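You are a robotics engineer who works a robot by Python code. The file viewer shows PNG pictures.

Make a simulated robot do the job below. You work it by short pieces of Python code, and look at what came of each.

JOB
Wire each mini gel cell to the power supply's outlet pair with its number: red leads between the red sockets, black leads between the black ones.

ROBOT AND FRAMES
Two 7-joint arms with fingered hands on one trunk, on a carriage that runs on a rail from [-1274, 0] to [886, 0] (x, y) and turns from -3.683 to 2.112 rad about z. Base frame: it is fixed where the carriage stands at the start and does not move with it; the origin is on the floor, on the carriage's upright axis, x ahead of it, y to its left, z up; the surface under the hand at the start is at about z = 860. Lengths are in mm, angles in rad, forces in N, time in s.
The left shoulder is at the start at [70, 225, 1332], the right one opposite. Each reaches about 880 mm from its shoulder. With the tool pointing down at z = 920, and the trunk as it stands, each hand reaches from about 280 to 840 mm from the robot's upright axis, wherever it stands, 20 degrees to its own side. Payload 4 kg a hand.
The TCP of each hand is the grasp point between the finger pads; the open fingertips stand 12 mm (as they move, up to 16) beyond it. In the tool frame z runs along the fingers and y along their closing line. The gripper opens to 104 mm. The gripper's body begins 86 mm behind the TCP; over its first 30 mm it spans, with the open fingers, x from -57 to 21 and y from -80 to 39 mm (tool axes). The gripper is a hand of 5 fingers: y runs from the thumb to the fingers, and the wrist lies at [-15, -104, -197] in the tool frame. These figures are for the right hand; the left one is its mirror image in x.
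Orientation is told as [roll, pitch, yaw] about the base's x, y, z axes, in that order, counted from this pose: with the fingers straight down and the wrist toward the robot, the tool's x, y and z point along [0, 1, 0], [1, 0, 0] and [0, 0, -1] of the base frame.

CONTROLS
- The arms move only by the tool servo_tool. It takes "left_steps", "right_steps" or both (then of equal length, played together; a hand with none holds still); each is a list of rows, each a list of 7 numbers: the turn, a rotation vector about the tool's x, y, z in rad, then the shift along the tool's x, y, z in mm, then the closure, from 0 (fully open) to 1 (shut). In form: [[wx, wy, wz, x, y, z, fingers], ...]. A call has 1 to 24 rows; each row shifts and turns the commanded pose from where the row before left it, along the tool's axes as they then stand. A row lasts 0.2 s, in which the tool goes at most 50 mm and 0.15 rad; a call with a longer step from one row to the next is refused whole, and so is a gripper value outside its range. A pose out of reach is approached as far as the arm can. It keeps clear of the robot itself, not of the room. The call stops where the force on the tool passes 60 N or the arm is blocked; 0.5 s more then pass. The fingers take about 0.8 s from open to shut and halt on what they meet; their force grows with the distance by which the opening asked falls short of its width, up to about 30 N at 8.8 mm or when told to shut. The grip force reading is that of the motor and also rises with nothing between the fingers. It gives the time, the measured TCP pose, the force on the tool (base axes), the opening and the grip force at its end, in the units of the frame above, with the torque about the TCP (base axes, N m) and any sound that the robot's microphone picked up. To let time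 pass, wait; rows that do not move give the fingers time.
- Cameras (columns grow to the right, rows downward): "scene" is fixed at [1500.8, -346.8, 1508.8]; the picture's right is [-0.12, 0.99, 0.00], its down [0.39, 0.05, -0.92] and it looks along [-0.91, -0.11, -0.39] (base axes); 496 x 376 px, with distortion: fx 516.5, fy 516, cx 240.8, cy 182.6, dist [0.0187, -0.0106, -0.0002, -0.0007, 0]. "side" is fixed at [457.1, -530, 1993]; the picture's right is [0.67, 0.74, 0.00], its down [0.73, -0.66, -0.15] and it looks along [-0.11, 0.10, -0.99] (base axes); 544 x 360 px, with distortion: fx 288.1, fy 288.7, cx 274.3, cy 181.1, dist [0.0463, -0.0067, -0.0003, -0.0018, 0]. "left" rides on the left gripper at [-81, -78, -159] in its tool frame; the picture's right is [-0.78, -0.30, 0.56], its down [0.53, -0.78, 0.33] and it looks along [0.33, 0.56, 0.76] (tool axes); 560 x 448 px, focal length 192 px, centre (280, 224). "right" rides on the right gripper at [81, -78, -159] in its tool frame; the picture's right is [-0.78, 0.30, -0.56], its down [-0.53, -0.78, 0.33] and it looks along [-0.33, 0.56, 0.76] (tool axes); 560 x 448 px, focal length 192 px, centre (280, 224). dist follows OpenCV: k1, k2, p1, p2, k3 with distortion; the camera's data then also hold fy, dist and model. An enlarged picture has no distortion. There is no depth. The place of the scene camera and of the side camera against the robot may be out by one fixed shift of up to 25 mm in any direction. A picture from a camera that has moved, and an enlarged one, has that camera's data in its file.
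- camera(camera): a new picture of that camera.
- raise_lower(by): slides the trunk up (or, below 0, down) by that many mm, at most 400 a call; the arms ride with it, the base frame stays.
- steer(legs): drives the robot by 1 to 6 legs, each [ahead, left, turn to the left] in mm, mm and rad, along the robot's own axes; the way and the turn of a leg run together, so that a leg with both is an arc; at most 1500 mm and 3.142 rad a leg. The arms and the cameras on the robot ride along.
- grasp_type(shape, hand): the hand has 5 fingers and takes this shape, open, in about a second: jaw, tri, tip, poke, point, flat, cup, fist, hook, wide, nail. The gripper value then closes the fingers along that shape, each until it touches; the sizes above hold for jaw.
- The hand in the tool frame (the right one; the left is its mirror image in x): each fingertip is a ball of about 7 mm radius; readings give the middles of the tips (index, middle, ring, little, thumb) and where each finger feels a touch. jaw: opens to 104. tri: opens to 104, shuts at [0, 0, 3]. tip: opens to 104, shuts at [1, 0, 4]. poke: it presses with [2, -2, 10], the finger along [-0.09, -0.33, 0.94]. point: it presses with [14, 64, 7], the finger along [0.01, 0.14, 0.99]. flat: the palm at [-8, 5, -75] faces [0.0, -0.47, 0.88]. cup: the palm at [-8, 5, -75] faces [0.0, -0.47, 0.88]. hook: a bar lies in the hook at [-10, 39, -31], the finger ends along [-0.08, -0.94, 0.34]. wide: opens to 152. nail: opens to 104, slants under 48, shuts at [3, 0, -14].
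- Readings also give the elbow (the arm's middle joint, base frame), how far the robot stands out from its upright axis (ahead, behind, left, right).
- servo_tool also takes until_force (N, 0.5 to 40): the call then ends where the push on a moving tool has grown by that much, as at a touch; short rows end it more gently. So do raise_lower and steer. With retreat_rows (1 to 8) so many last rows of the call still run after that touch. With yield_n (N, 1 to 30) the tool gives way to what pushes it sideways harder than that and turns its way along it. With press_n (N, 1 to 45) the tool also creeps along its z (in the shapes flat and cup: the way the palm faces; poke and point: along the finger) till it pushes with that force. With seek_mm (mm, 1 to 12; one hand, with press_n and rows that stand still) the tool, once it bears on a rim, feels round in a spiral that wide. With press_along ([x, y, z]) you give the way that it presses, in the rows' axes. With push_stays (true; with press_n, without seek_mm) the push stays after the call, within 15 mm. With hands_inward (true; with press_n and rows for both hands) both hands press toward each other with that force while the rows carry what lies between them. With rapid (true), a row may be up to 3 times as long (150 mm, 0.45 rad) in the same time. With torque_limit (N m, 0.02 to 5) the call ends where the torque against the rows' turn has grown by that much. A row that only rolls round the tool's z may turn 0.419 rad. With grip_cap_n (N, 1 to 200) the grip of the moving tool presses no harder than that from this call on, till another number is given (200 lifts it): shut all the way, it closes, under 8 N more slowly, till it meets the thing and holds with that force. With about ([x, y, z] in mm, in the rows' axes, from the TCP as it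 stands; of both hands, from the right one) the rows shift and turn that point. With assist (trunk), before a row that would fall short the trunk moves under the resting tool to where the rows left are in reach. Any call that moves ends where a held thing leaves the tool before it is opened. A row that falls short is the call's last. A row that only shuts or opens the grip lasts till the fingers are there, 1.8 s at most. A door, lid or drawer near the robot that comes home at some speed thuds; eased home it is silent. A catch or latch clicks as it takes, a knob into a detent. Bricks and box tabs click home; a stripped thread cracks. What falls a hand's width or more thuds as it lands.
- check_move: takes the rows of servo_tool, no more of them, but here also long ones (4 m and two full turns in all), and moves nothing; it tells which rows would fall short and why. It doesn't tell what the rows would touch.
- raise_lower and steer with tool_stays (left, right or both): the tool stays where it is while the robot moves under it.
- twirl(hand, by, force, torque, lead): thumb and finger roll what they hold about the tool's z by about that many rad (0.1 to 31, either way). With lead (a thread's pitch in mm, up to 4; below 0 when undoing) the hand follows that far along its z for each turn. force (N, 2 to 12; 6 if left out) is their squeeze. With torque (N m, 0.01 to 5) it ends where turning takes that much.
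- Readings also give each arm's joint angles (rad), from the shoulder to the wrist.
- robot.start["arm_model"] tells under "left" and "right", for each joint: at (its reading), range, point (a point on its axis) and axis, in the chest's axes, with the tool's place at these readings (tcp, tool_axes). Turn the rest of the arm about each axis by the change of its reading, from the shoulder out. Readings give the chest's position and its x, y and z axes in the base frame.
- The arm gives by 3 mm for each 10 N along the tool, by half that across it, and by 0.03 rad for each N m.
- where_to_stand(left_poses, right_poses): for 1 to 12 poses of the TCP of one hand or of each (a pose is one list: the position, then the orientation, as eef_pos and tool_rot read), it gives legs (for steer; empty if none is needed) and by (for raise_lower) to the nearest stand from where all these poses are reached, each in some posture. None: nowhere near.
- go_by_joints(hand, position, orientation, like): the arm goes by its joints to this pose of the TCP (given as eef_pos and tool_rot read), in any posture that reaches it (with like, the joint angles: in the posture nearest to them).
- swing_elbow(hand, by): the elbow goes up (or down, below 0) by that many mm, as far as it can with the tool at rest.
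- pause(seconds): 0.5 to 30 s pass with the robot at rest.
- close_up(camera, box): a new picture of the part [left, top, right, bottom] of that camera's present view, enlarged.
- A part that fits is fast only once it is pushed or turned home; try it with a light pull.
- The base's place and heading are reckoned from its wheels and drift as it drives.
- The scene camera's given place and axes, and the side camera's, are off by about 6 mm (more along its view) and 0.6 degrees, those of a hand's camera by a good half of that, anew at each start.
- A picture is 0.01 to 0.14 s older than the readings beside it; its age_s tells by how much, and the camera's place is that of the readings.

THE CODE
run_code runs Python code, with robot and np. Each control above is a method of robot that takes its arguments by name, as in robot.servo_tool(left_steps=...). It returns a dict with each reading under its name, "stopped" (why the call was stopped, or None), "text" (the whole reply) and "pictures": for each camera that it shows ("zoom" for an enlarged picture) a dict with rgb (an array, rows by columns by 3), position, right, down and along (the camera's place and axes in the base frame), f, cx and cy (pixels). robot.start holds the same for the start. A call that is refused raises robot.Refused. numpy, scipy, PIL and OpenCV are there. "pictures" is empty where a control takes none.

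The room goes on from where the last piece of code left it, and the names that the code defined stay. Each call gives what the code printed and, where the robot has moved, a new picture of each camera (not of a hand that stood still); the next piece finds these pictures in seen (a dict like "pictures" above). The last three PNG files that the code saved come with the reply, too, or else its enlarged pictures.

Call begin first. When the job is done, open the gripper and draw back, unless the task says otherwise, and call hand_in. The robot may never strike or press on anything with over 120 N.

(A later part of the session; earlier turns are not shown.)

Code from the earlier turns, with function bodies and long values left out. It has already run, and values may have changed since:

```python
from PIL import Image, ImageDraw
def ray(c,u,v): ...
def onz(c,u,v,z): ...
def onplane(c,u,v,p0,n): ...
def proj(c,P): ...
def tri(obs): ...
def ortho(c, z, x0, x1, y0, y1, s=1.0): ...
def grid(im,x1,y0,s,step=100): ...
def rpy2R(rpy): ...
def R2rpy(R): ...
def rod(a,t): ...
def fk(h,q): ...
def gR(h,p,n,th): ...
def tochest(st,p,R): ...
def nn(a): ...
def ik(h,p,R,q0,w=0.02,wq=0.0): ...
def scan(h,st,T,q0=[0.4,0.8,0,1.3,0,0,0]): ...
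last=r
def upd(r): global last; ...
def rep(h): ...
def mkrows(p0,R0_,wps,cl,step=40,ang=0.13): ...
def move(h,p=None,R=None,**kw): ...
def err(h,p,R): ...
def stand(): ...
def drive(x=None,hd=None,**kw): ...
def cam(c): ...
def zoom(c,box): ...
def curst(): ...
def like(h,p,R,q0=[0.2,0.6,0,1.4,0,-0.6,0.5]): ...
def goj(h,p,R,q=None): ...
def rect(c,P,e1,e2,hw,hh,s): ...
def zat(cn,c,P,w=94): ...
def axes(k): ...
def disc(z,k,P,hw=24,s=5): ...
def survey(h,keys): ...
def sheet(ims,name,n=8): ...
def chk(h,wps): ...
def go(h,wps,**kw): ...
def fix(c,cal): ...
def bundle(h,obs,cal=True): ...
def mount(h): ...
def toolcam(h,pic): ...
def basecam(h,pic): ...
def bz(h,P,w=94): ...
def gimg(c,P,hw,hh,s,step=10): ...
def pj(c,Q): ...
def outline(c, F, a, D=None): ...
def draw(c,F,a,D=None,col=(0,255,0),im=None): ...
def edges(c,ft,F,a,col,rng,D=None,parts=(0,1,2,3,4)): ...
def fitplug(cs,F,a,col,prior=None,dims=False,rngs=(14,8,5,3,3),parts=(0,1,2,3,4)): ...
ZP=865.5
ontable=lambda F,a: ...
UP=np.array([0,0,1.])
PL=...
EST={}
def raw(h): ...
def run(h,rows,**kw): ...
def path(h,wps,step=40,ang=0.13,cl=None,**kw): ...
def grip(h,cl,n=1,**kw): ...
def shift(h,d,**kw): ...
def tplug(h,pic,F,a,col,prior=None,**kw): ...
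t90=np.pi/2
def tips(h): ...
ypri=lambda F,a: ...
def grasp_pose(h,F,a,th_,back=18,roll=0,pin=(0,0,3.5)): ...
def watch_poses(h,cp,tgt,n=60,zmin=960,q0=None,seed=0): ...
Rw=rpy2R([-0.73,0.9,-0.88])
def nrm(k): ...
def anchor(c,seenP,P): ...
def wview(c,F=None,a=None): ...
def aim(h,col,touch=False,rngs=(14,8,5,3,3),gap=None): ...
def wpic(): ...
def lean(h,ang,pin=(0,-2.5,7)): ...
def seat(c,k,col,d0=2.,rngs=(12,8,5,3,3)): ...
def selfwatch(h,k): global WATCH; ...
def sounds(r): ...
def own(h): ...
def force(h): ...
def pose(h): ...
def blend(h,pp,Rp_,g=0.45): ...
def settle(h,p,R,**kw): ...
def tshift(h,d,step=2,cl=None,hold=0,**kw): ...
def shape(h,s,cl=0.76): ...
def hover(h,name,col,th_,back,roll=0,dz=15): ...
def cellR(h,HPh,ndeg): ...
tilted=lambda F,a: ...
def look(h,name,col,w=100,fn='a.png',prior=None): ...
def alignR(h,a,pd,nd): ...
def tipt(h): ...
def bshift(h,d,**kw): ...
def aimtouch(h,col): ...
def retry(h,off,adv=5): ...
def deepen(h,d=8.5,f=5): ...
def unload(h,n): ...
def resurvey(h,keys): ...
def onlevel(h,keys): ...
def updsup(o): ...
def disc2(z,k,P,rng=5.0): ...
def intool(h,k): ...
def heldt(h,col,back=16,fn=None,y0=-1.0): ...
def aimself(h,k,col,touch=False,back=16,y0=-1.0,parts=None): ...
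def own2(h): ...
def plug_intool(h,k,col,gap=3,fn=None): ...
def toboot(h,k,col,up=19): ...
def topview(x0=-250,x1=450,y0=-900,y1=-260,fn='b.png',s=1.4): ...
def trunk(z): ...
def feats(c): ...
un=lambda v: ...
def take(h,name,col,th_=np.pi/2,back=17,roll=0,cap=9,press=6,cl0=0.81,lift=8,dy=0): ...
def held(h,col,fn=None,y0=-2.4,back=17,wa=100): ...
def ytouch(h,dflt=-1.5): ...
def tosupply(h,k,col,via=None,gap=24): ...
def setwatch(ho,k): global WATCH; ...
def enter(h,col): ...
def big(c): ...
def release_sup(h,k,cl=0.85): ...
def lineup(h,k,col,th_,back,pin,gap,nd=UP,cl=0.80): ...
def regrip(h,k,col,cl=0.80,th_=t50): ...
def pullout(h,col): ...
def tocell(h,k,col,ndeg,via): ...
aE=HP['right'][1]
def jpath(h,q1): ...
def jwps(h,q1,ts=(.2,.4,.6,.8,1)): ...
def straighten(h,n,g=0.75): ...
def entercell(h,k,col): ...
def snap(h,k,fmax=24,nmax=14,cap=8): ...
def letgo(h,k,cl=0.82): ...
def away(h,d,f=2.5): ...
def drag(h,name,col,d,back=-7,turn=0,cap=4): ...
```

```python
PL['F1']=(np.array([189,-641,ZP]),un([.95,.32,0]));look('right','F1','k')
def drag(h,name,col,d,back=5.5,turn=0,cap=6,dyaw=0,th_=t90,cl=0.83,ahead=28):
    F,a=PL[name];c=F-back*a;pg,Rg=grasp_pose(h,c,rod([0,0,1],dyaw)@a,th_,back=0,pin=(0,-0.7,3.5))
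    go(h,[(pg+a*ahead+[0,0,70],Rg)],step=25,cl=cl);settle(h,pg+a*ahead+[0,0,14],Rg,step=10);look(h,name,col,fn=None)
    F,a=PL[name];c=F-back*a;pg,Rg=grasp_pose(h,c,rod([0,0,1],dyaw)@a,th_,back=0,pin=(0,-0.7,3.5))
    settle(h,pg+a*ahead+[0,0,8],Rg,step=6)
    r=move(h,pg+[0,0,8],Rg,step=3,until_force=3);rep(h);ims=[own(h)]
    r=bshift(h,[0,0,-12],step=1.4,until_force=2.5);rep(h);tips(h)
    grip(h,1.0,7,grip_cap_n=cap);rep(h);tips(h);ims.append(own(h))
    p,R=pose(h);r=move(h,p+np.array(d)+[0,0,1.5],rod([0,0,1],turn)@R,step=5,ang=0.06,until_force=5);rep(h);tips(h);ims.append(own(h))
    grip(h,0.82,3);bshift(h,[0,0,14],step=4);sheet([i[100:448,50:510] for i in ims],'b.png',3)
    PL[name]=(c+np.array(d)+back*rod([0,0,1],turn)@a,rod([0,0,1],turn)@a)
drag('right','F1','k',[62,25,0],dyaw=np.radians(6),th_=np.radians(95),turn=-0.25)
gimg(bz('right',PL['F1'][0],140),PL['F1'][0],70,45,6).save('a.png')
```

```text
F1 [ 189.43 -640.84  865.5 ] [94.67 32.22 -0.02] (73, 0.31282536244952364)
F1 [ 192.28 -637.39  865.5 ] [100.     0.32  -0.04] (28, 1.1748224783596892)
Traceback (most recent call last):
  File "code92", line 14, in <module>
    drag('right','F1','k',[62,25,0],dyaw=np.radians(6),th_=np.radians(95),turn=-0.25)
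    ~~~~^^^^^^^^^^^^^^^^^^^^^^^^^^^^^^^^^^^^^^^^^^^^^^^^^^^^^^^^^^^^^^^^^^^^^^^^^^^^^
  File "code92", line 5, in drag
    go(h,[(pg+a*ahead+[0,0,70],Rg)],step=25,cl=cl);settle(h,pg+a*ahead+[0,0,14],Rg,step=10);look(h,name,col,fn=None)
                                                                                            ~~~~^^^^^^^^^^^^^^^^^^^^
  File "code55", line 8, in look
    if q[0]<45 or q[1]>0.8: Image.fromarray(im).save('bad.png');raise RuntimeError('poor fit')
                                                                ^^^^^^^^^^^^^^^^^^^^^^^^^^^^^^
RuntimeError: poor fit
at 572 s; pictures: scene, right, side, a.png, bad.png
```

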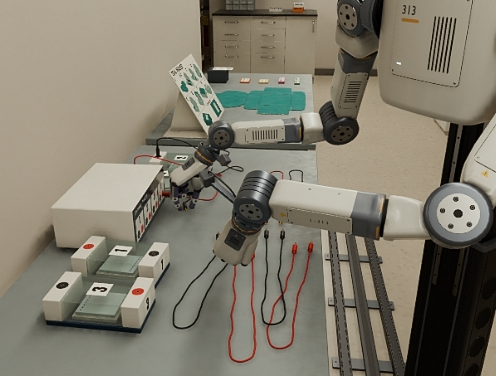

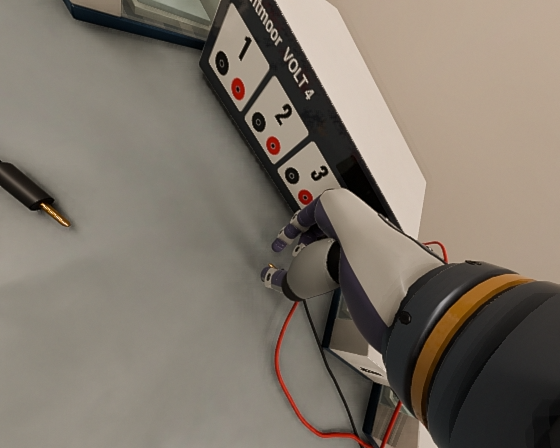

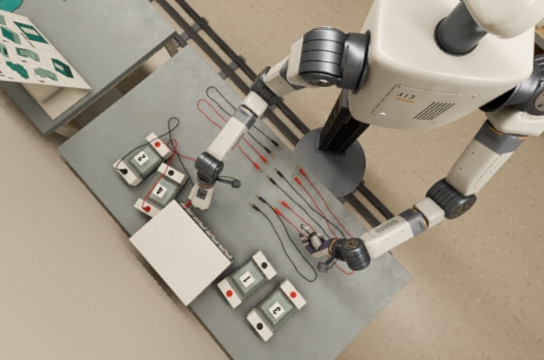

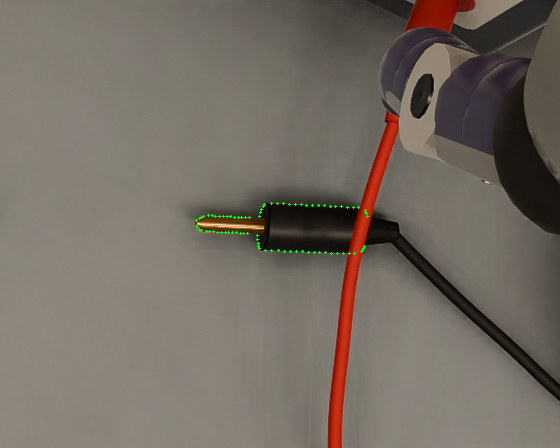

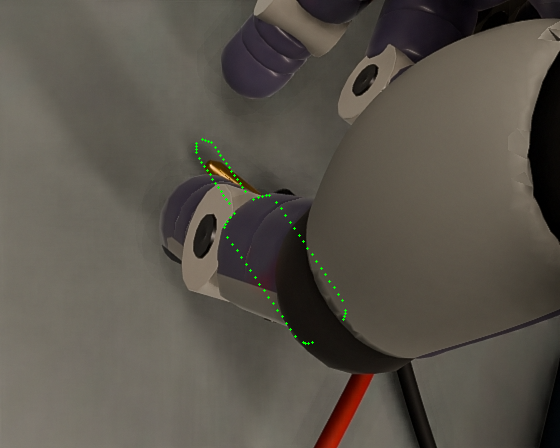

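```python
def drag(h,name,col,d,back=5.5,turn=0,cap=6,dyaw=0,th_=t90,cl=0.83,ahead=28,start=True):
    F,a=PL[name];c=F-back*a;pg,Rg=grasp_pose(h,c,rod([0,0,1],dyaw)@a,th_,back=0,pin=(0,-0.7,3.5))
    if start: go(h,[(pg+a*ahead+[0,0,70],Rg)],step=25,cl=cl)
    settle(h,pg+a*ahead+[0,0,9],Rg,step=6)
    r=move(h,pg+[0,0,8],Rg,step=3,until_force=3);rep(h);ims=[own(h)]
    r=bshift(h,[0,0,-12],step=1.4,until_force=2.5);rep(h);tips(h)
    grip(h,1.0,7,grip_cap_n=cap);rep(h);tips(h);ims.append(own(h))
    p,R=pose(h);r=move(h,p+np.array(d)+[0,0,1.5],rod([0,0,1],turn)@R,step=5,ang=0.06,until_force=5);rep(h);tips(h);ims.append(own(h))
    grip(h,0.82,3);bshift(h,[0,0,14],step=4);sheet([i[100:448,50:510] for i in ims],'b.png',3)
    PL[name]=(c+np.array(d)+back*rod([0,0,1],turn)@a,rod([0,0,1],turn)@a)
drag('right','F1','k',[62,25,0],dyaw=np.radians(6),th_=np.radians(95),turn=-0.25,start=False)
gimg(bz('right',PL['F1'][0],140),PL['F1'][0],70,45,6).save('a.png')
```

```text
right pos [184.4, -643.2, 877.5] rot [-0.089, -0.001, -1.13] F [-0.3, -0.2, 0.3] w 14.6 gf 0.0 q [-0.3   0.43  0.54  1.53  0.64 -0.85 -0.35] stop None
right pos [183.5, -644.3, 873.6] rot [-0.09, -0.001, -1.131] F [-0.2, -0.5, 0.3] w 14.7 gf 0.1 q [-0.29  0.43  0.53  1.52  0.65 -0.83 -0.36] stop stopped in row 6 (right hand): the force on the tool changed by as much as was asked; the commanded pose now lies on the row's line, as far along as the tool got
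  tips [1.4, 16.3, 3.7] [-7.6, -2.9, -46.5] [0.6, -17.2, 2.9] touch [None, None, [-29.2, 29.1, -28.1], None, None]
right pos [184.4, -643.4, 874.6] rot [-0.09, -0.001, -1.131] F [-0.27, 0.09, 1.23] w 4.8 gf 4.9 q [-0.29  0.43  0.53  1.52  0.65 -0.84 -0.36] stop None
  tips [0.7, 9.6, 4.1] [-7.6, -2.9, -56.1] [-0.7, -10.9, 2.5] touch [[1.1, 5.1, 6.1], None, None, None, [-0.2, -5.5, 5.8]]
right pos [246.5, -618.1, 875.5] rot [-0.088, -0.001, -1.382] F [0.4, -0.7, 1.6] w 3.6 gf 5.1 q [-0.23  0.22  0.49  1.69  0.18 -0.94  0.05] stop None
  tips [1.5, 9.1, 3.2] [-7.6, -2.9, -56.1] [-0.4, -9.3, 2.7] touch [[1.1, 4.8, 5.8], None, None, None, [-0.8, -4.7, 5.9]]
at 586 s; pictures: scene, right, side, b.png, a.png
```

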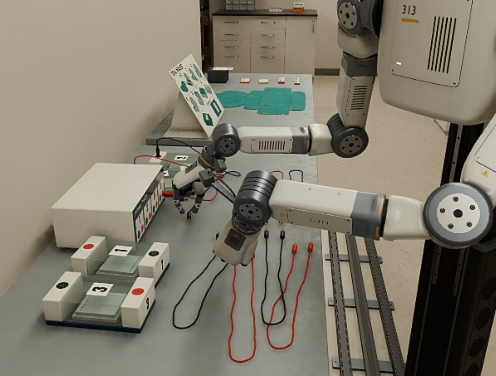

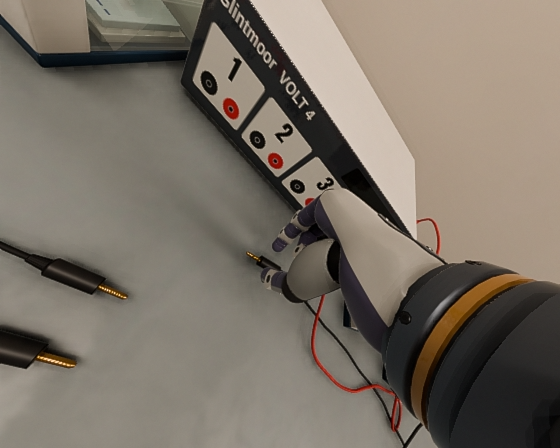

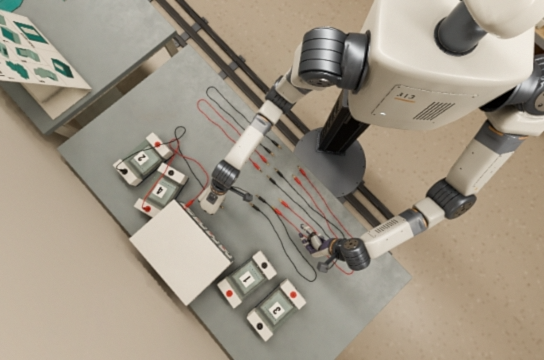

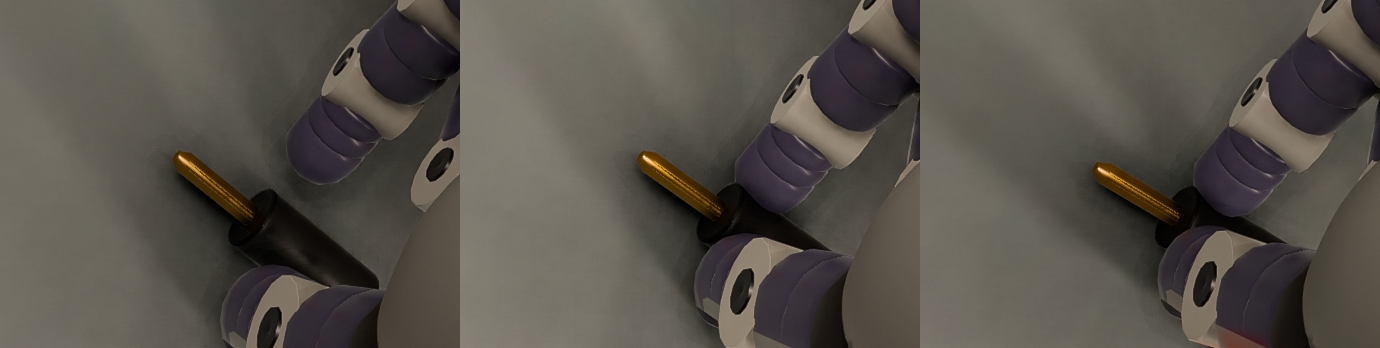

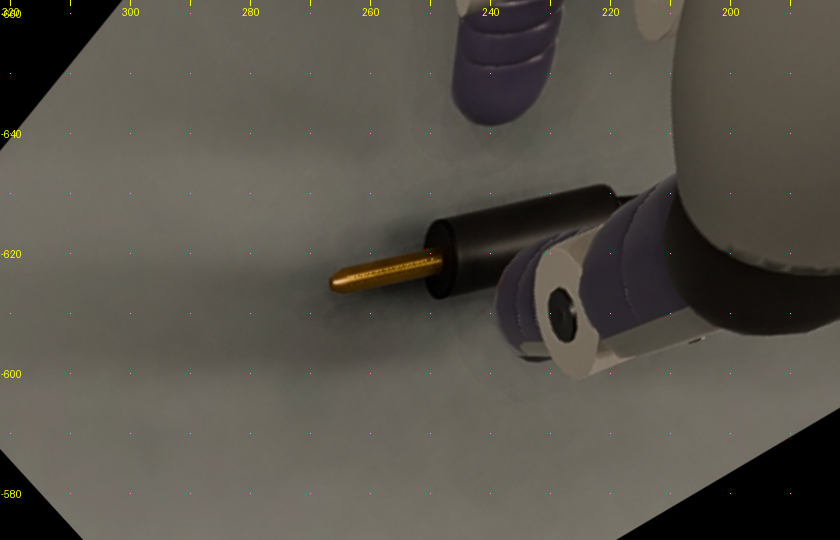

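```python
PL['F1']=(np.array([248.5,-619,ZP]),un([.98,.2,0]))
go('right',[([250,-605,960],gR('right',[1,0,0],UP,t90))],step=25);shape('right','tri',0.80)
hover('right','F1','k',t90,17);take('right','F1','k')
setwatch('left','s2k')
go('right',[(pose('right')[0]+[10,-3,18],None),([300,-635,903],gR('right',nn(-45),UP,t90))],step=10,ang=0.09);rep('right');topview(fn='a.png')
```

```text
F1 [ 250.21 -618.44  865.49] [97.64 21.6   0.12] (79, 0.7153408662197605)
STOPPED stopped in row 11 (right hand): the force on the tool changed by as much as was asked; the commanded pose now lies on the row's line, as far along as the tool got
right pos [233.9, -621.8, 872.2] rot [0.002, 0.0, -1.353] F [0.1, -0.3, 0.5] w 20.5 gf 0.0 q [-0.28  0.32  0.49  1.63  0.39 -0.88  0.02] stop stopped in row 11 (right hand): the force on the tool changed by as much as was asked; the commanded pose now lies on the row's line, as far along as the tool got
  tips [9.0, 17.6, 3.8] [-8.9, 17.1, 3.8] [0.0, -18.4, 3.0] touch [None, None, None, None, [4.3, -20.6, 12.1]]
  tips [9.0, 17.6, 3.8] [-8.9, 17.1, 3.8] [0.0, -18.5, 4.5] touch [None, None, None, None, [3.4, -21.1, 12.8]]
right pos [233.7, -621.5, 872.1] rot [0.002, 0.0, -1.352] F [0.37, 1.54, 5.11] w 8.0 gf 9.0 q [-0.28  0.32  0.49  1.63  0.39 -0.88  0.02] stop None
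  tips [9.2, 10.1, 3.4] [-8.7, 9.7, 2.2] [0.9, -10.5, 2.6] touch [[8.3, 5.5, 4.2], [-8.4, 5.0, 3.8], None, None, [0.3, -9.7, 6.9]]
right pos [233.9, -622.5, 878.3] rot [0.002, -0.002, -1.353] F [-0.6, -0.6, -0.2] w 8.0 gf 9.1 q [-0.28  0.32  0.49  1.65  0.39 -0.9   0.02] stop None
  tips [9.2, 10.1, 3.4] [-8.7, 9.7, 2.2] [0.9, -10.5, 2.6] touch [[8.7, 5.8, 4.0], [-9.4, 4.7, 5.1], None, None, [-0.4, -6.5, 4.4]]
held F [15.39  0.51  6.14] a [99.72  6.54  3.74] tip [33.34  1.69  6.82] (65, 0.2432811834152658)
disc off [6.63 0.   5.99] 9.73 90
right pos [301.1, -635.0, 900.6] rot [-0.005, -0.003, -2.357] F [0.5, 0.1, 0.7] w 8.0 gf 8.7 q [ 0.02  0.21  0.21  1.61 -0.41 -1.48  1.25] stop None
at 602 s; pictures: scene, right, side, b.png, w.png, a.png
```

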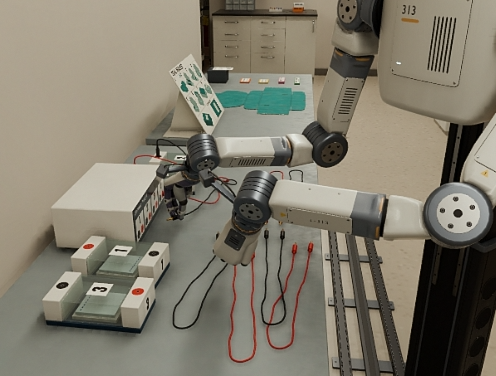

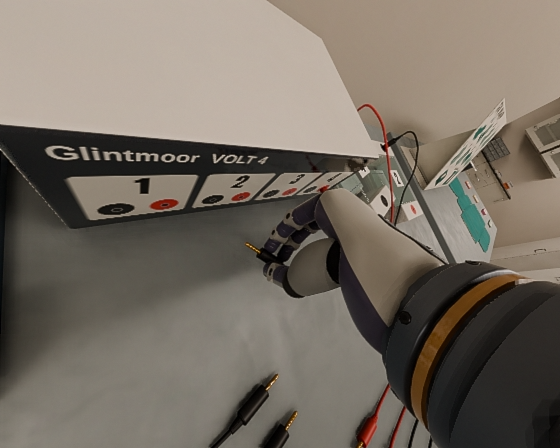

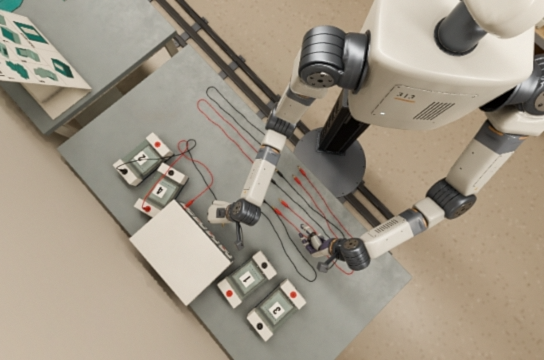

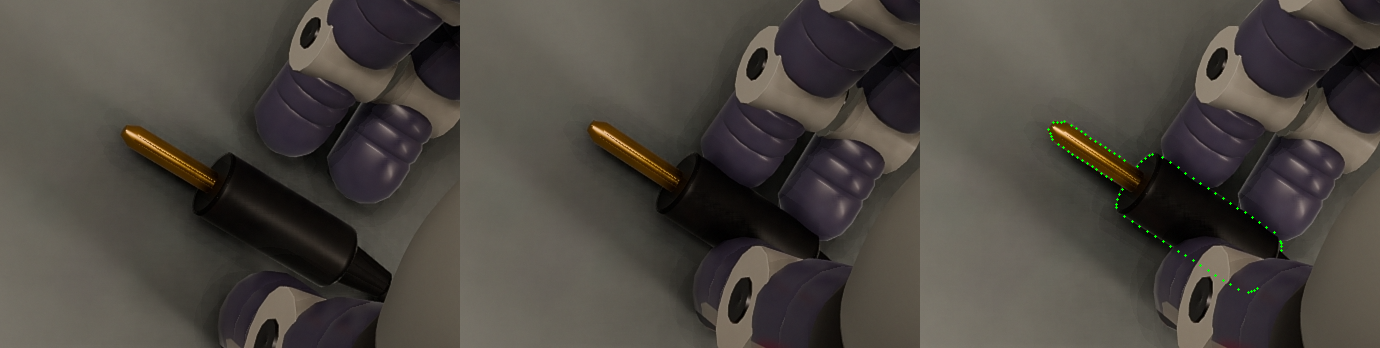

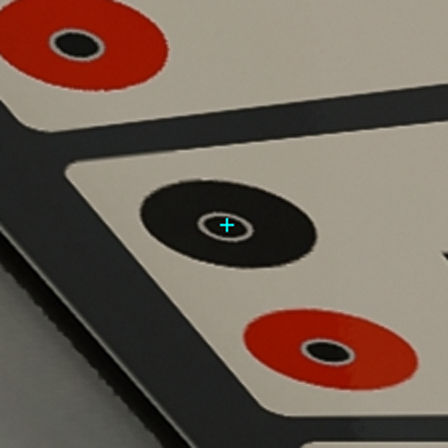

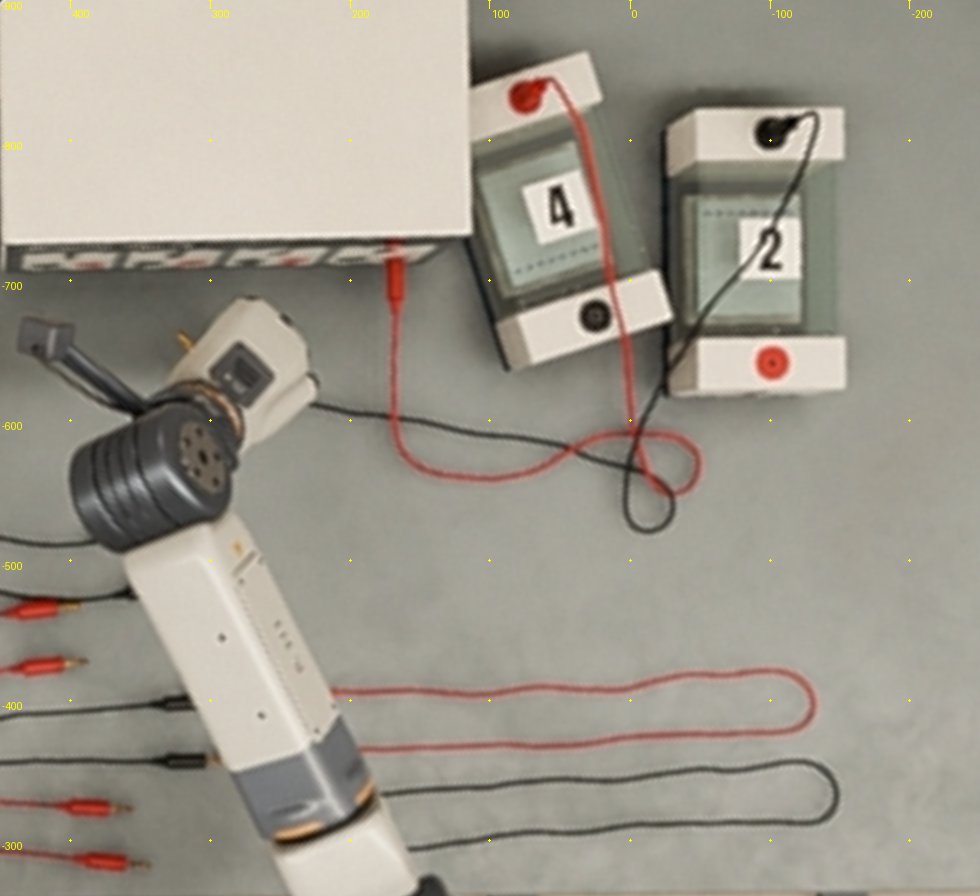

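```python
Image.fromarray(tosupply('right','s2k','k')).save('b.png')
r,off=enter('right','k')
```

```text
right pos [345.4, -648.5, 903.1] rot [0.02, -0.001, -3.107] F [0.5, 0.4, -1.2] w 6.8 gf 9.1 q [ 0.38  0.12  0.21  1.22 -0.59 -1.83  1.89] stop None
  tips [7.8, 8.5, 2.8] [-9.1, 9.8, 2.9] [-1.5, -11.4, 2.8] touch [[7.9, 4.9, 5.0], [-8.4, 4.7, 4.7], None, None, [0.0, -6.0, 4.8]]
held F [14.81 -0.27  7.28] a [99.91  2.23  3.51] tip [32.8   0.13  7.91] (62, 0.2030442489583147)
tip-socket [ 4.55 23.8  -0.89] kin [ 1.21 24.29 -1.99] a [  7.19 -99.52   6.63] (28, 0.4056446101785748)
tip-socket [ 1.57 20.62 -2.38] kin [ 1.57 20.62 -2.38] a [  1.12 -99.99  -1.21] (0, nan)
tip-socket [  2.57  21.21 -19.47] kin [-0.03 20.67 -0.46] a [  3.02 -98.95 -14.13] (12, 1.5609545302712318)
Traceback (most recent call last):
  File "code77", line 25, in enter
    r=bshift(h,-n*(g+9),step=1,until_force=2.5);rep(h);p,R=raw(h);print('tip depth by reading',round(-(p+R@tipt(h)-SK[k])@n,1))
  File "code58", line 7, in bshift
    def bshift(h,d,**kw): return tshift(h,pose(h)[1].T@np.array(d,float),**kw)
                                 ~~~~~~^^^^^^^^^^^^^^^^^^^^^^^^^^^^^^^^^^^^^^^
  File "code46", line 4, in tshift
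    return run(h,[[0,0,0,*(d/n),cl]]*n+[[0,0,0,0,0,0,cl]]*hold,**kw)
  File "code19", line 14, in run
    r=upd(robot.servo_tool(**{h+'_steps':[[float(x) for x in a] for a in rows]},**kw));CL[h]=rows[-1][6]
          ~~~~~~~~~~~~~~~~^^^^^^^^^^^^^^^^^^^^^^^^^^^^^^^^^^^^^^^^^^^^^^^^^^^^^^^^^^^
Refused: the rows must be a list of 1 to 24 entries
at 610 s; pictures: scene, right, side, b.png
```

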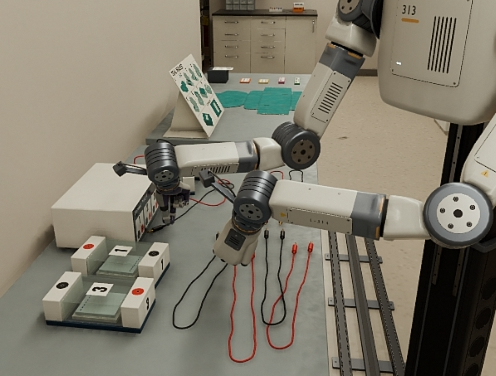

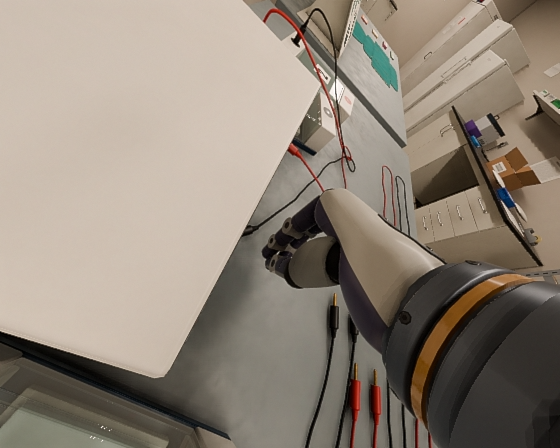

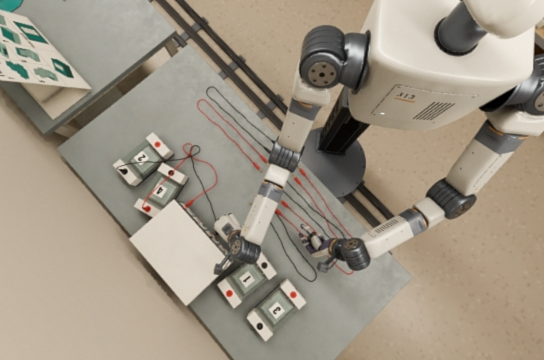

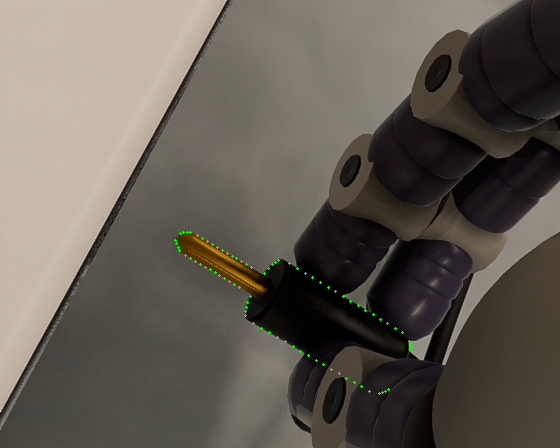

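```python
grip('right',0.8);rep('right')
go('right',[([340,-630,950],None),([300,-660,1000],gR('right',[1,0,0],UP,np.radians(60)))],step=25)
gimg(bz('right',[290,-660,865],160),[290,-660,ZP],90,55,5).save('a.png')
Image.fromarray(bz('left',[290,-670,875],110)['rgb']).save('w.png');topview(fn='b.png',x0=-150,x1=400,y0=-850,y1=-480)
```

```text
right pos [344.1, -651.8, 905.7] rot [0.021, -0.004, -3.108] F [-0.03, 0.11, 0.07] w 19.9 gf 0.0 q [ 0.38  0.13  0.21  1.22 -0.58 -1.82  1.88] stop None
at 617 s; pictures: scene, right, side, a.png, w.png, b.png
```

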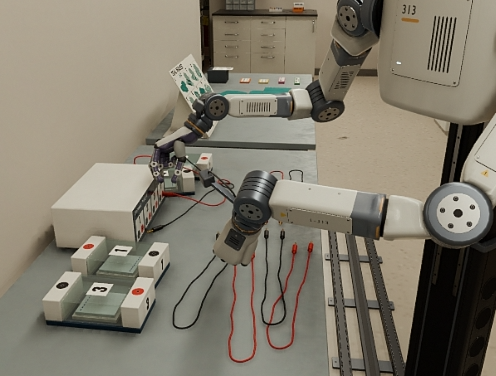

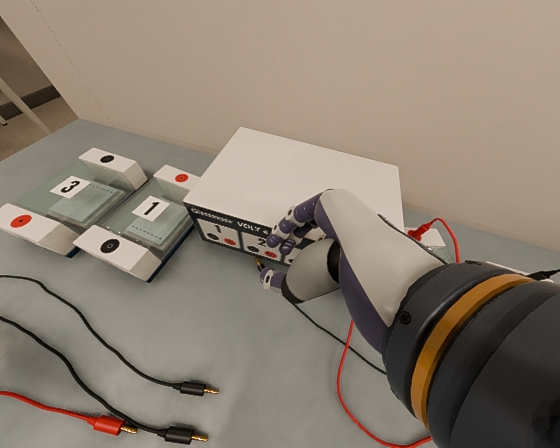

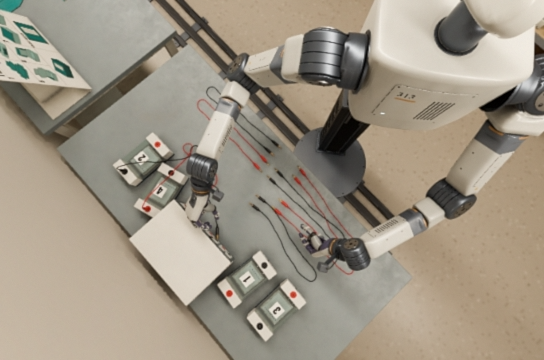

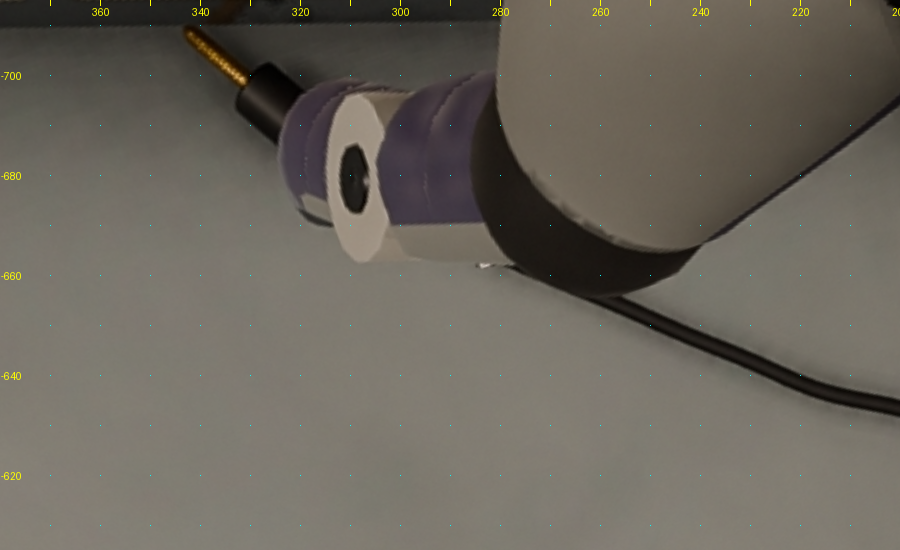

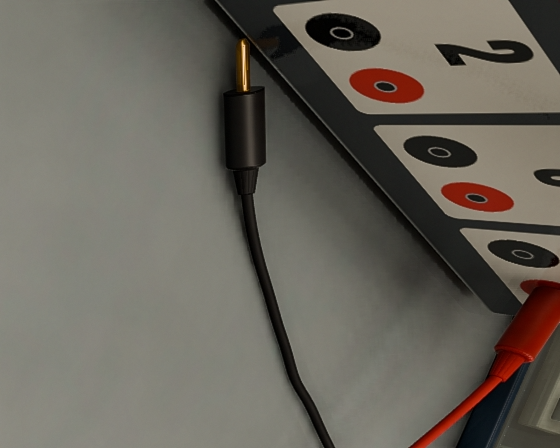

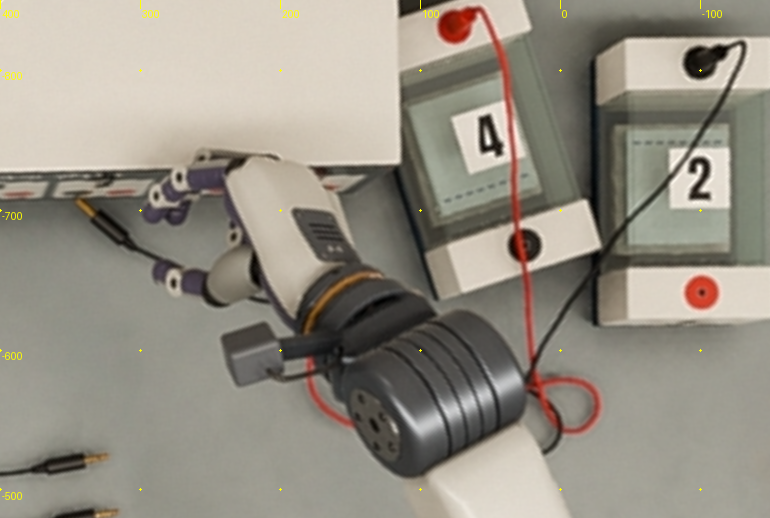

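```python
go('right',[([310,-640,1000],None)]);shape('right','tip',0.83)
go('right',[([60,-640,1030],gR('right',[1,0,0],UP,np.radians(75)))],step=35)
gimg(bz('right',[10,-570,870],140),[10,-570,870],80,55,5).save('w.png')
PL['F1']=(np.array([329,-697,ZP]),un([.72,-.69,0]))
t48=np.radians(48);F,a=PL['F1'];pg,Rg=grasp_pose('right',F-21*a,rod([0,0,1],np.radians(-8))@a,t48,back=0,pin=(0,-0.7,3.5))
go('right',[([250,-620,1020],None),(pg+[-10,30,90],Rg)],step=35)
r=move('right',pg+[-8,10,15],Rg,step=5,until_force=3);rep('right')
look('right','F1','k')
```

```text
right pos [302.6, -672.0, 883.3] rot [0.731, 0.003, -2.472] F [-0.5, -0.1, 0.5] w 15.4 gf 0.1 q [-0.21  0.24  0.24  1.56 -0.48 -0.74  1.99] stop None
F1 [ 328.68 -695.64  865.5 ] [ 76.09 -64.88   0.33] (77, 0.6256678872710782)
at 629 s; pictures: scene, right, side, w.png, a.png
```

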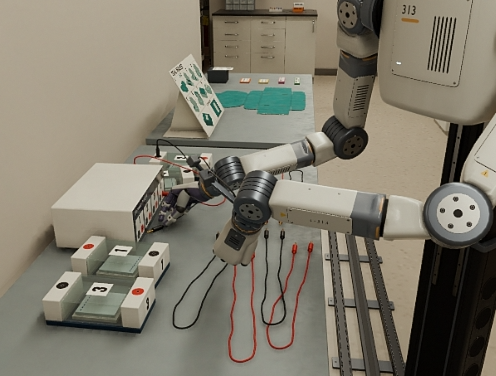

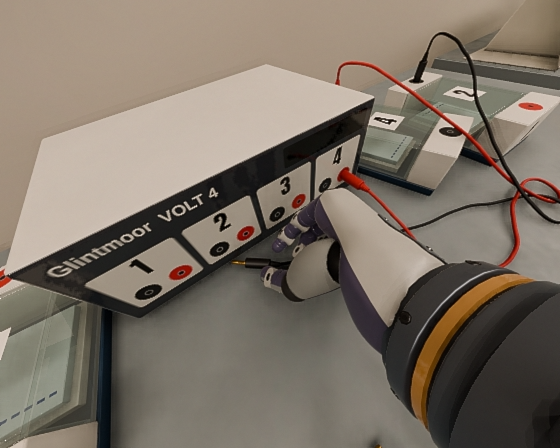

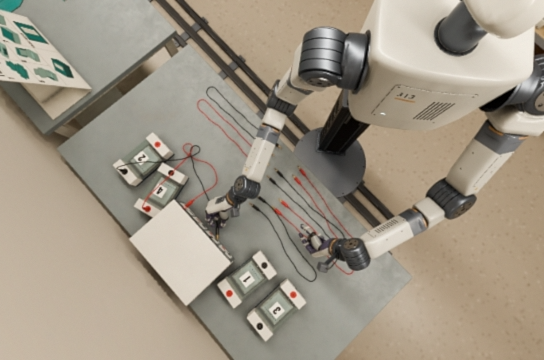

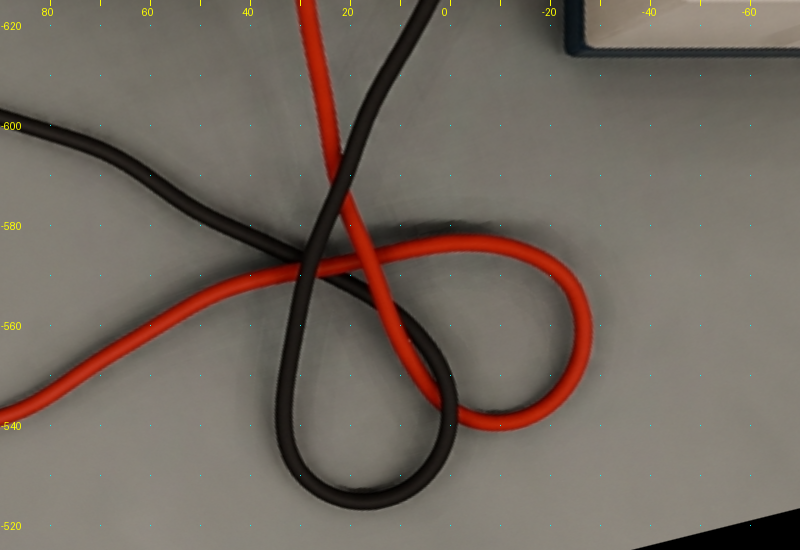

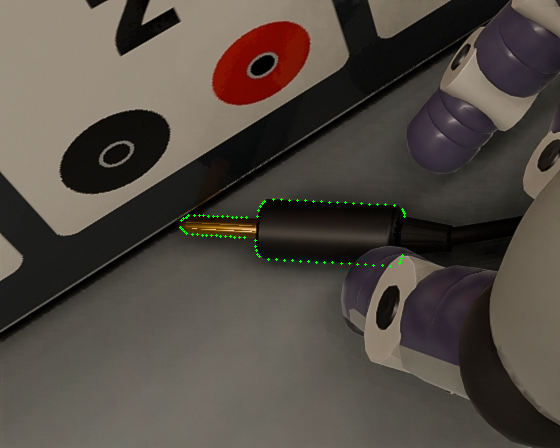

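```python
F,a=PL['F1'];pg,Rg=grasp_pose('right',F-20*a,rod([0,0,1],np.radians(-8))@a,t48,back=0,roll=2,pin=(0,-0.7,3.5))
r=move('right',pg+[0,0,9],Rg,step=2.5,until_force=3);rep('right')
r=bshift('right',[0,0,-12],step=1.4,until_force=2.5);rep('right');tips('right');ims=[own('right')]
dn=(pose('right')[1].T@-UP).tolist()
run('right',[[0,0,0,0,0,0,0.83]]*2+[[0,0,0,0,0,0,1.0]]*4,press_n=3,press_along=dn,grip_cap_n=5);rep('right');tips('right');ims.append(own('right'))
p,R=pose('right');z_=p[2]+2.5
r=path('right',[([300,-660,z_],R),([330,-610,z_],R),([375,-590,z_],R)],step=6,ang=0.06);rep('right');tips('right');ims.append(own('right'))
if not r['stopped']:
    r=path('right',[([352,-625,z_],rod([0,0,1],np.radians(-25))@R)],step=5,ang=0.05);rep('right');tips('right')
ims.append(own('right'))
grip('right',0.80,3);bshift('right',[0,0,16],step=4);sheet([i[100:448,50:510] for i in ims],'b.png',2)
p,R=pose('right');gimg(bz('right',p+[5,-15,-20],140),[p[0]+5,p[1]-15,ZP],60,45,6).save('a.png')
```

```text
right pos [310.8, -682.3, 877.5] rot [0.736, 0.029, -2.422] F [-0.4, 0.1, -0.4] w 15.4 gf 0.1 q [-0.18  0.28  0.22  1.51 -0.4  -0.69  1.96] stop None
right pos [309.9, -681.2, 872.1] rot [0.736, 0.028, -2.422] F [-0.2, -0.6, 1.9] w 16.5 gf 0.1 q [-0.18  0.27  0.22  1.5  -0.41 -0.68  1.96] stop stopped in row 7 (right hand): the force on the tool changed by as much as was asked; the commanded pose now lies on the row's line, as far along as the tool got
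  tips [0.1, 14.5, 4.0] [-9.3, -4.4, -46.9] [-0.6, -16.8, 2.5] touch [[-5.0, 17.1, 11.0], None, None, None, None]
right pos [309.3, -681.6, 872.0] rot [0.737, 0.027, -2.421] F [-0.32, 0.05, 2.91] w 7.3 gf 5.5 q [-0.18  0.27  0.22  1.5  -0.41 -0.67  1.96] stop None
  tips [1.2, 10.6, 3.6] [-8.2, -2.6, -55.3] [1.1, -10.4, 2.2] touch [[-1.1, 6.0, 3.3], None, None, None, [-1.2, -6.3, 6.9]]
right pos [373.9, -590.5, 875.8] rot [0.737, 0.025, -2.421] F [-1.3, -0.2, 4.5] w 5.2 gf 5.0 q [-0.3   0.23 -0.02  1.7  -0.65 -0.88  2.24] stop None
  tips [1.8, 7.2, 3.7] [-8.7, -3.0, -57.1] [0.8, -6.5, 1.9] touch [[-0.8, 4.0, 4.8], None, None, None, [-0.8, -1.9, 4.8]]
right pos [353.3, -623.6, 876.7] rot [0.736, 0.034, -2.853] F [0.9, 1.2, 5.0] w 4.6 gf 5.3 q [-0.11  0.21 -0.07  1.55 -0.72 -1.25  2.52] stop None
  tips [1.9, 5.8, 2.4] [-8.7, -3.0, -57.1] [2.0, -6.0, 1.4] touch [None, None, None, None, [-1.9, -3.1, 5.8]]
at 647 s; pictures: scene, right, side, b.png, a.png
```

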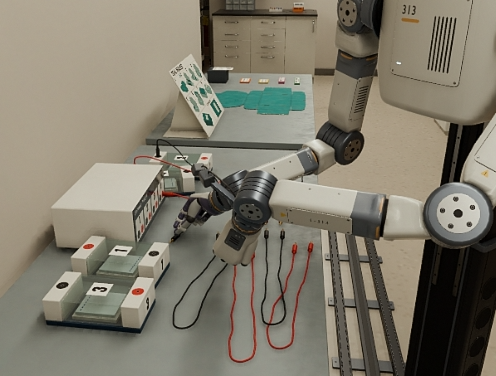

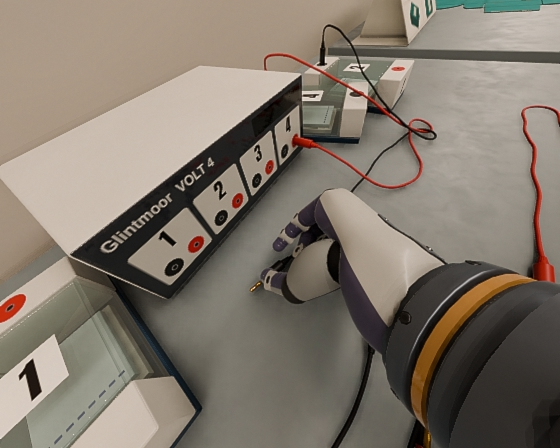

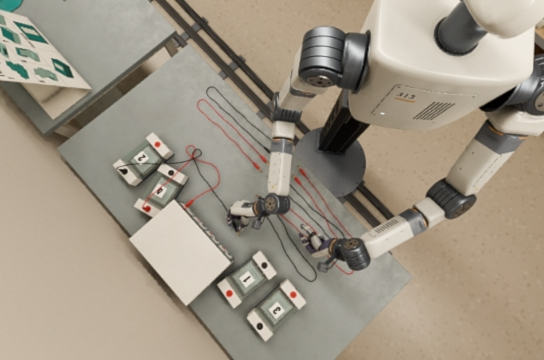

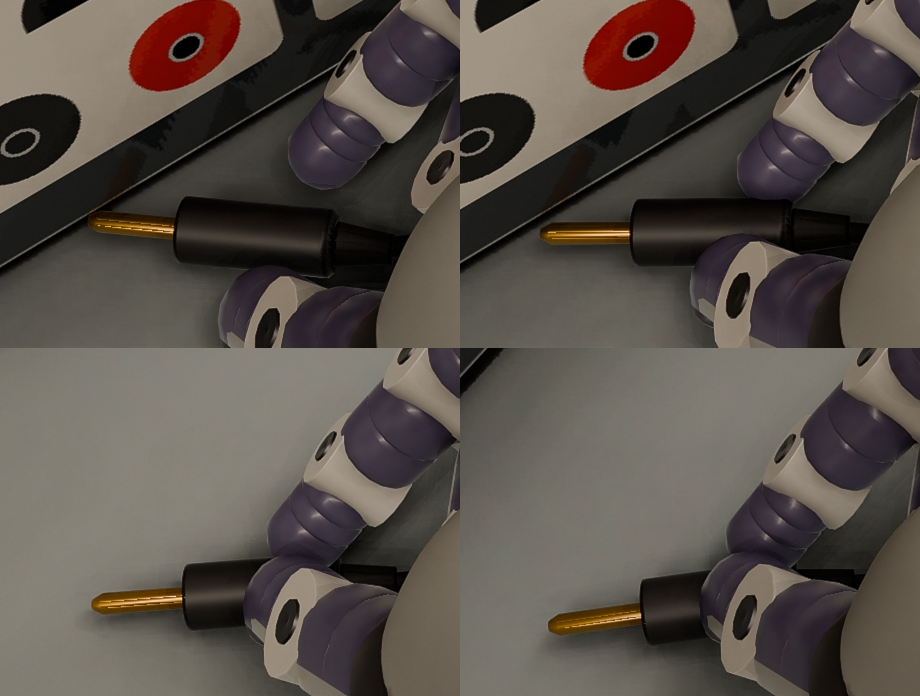

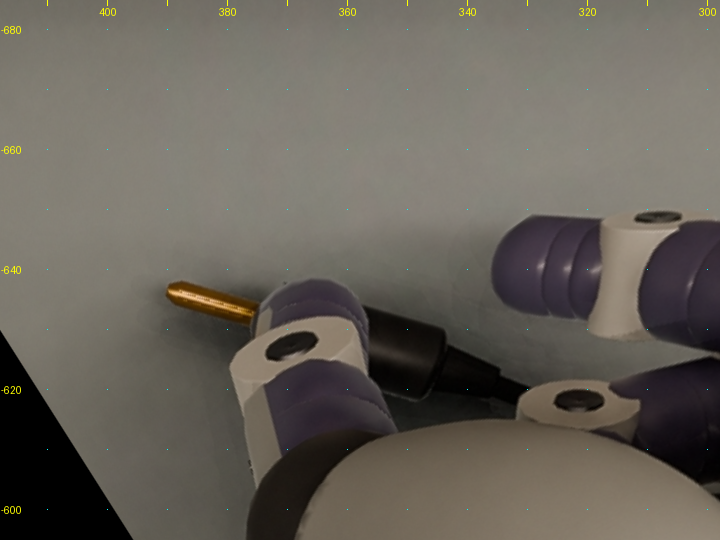

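```python
PL['F1']=(np.array([373,-632,ZP]),un([.96,-.27,0]))
go('left',[([640,-420,1020],Rw)])
go('right',[([350,-610,975],gR('right',nn(-20),UP,t90))],step=25);shape('right','tri',0.80)
hover('right','F1','k',t90,17);take('right','F1','k',cap=10,press=8,roll=1,back=17.5,lift=5)
p,R=pose('right')
r=path('right',[([400,-620,p[2]+2],None),([445,-595,p[2]+2],None)],step=6,until_force=3);rep('right');tips('right')
topview(fn='w.png',x0=-150,x1=500,y0=-850,y1=-480)
```

```text
F1 [ 371.44 -633.82  865.5 ] [ 96.03 -27.89  -0.03] (81, 0.7098815521866259)
STOPPED stopped in row 11 (right hand): the force on the tool changed by as much as was asked; the commanded pose now lies on the row's line, as far along as the tool got
right pos [353.5, -630.3, 872.2] rot [0.001, 0.019, -1.857] F [0.1, 0.2, 0.4] w 19.7 gf 0.2 q [-0.01  0.59 -0.25  1.59 -0.04 -1.24  1.33] stop stopped in row 11 (right hand): the force on the tool changed by as much as was asked; the commanded pose now lies on the row's line, as far along as the tool got
  tips [9.1, 16.9, 4.1] [-7.7, 17.3, 4.1] [0.2, -18.0, 3.3] touch [[8.3, 18.0, 12.3], None, None, None, None]
  tips [9.0, 15.8, 4.1] [-7.7, 17.3, 4.1] [0.2, -18.0, 3.3] touch [[7.2, 16.2, 11.6], [-13.3, 14.1, 11.8], None, None, None]
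right pos [355.6, -630.7, 872.9] rot [0.002, 0.014, -1.86] F [-1.2, -1.71, 7.65] w 6.4 gf 10.1 q [-0.01  0.59 -0.25  1.59 -0.04 -1.24  1.33] stop None
  tips [8.8, 8.9, 4.6] [-8.6, 9.6, 4.1] [-0.3, -12.8, 2.3] touch [[7.7, 6.4, 7.8], [-9.0, 5.2, 3.8], None, None, [0.0, -7.2, 5.9]]
right pos [355.3, -629.2, 872.5] rot [0.002, 0.014, -1.86] F [0.1, -0.7, 0.4] w 5.1 gf 9.7 q [-0.01  0.59 -0.25  1.6  -0.04 -1.24  1.33] stop None
  tips [8.8, 8.9, 4.6] [-8.8, 10.6, 3.6] [-0.3, -12.8, 2.3] touch [[8.4, 4.9, 5.1], [-7.8, 4.8, 5.2], None, None, [-0.7, -7.0, 5.4]]
held F [17.23 -0.96  5.69] a [99.91  1.78  3.92] tip [35.22 -0.64  6.39] (66, 0.34124350951534677)
right pos [444.4, -594.9, 874.4] rot [0.002, 0.014, -1.86] F [-0.1, -0.4, 0.0] w 5.3 gf 9.8 q [ 0.1   0.43 -0.38  1.58 -0.18 -1.38  1.39] stop None
  tips [8.1, 8.7, 4.0] [-9.4, 8.4, 3.3] [-0.3, -12.8, 2.3] touch [[8.4, 5.9, 4.3], [-9.3, 4.1, 4.3], None, None, [0.4, -6.8, 5.0]]
at 667 s; pictures: scene, right, left, side, a.png, b.png, w.png
```

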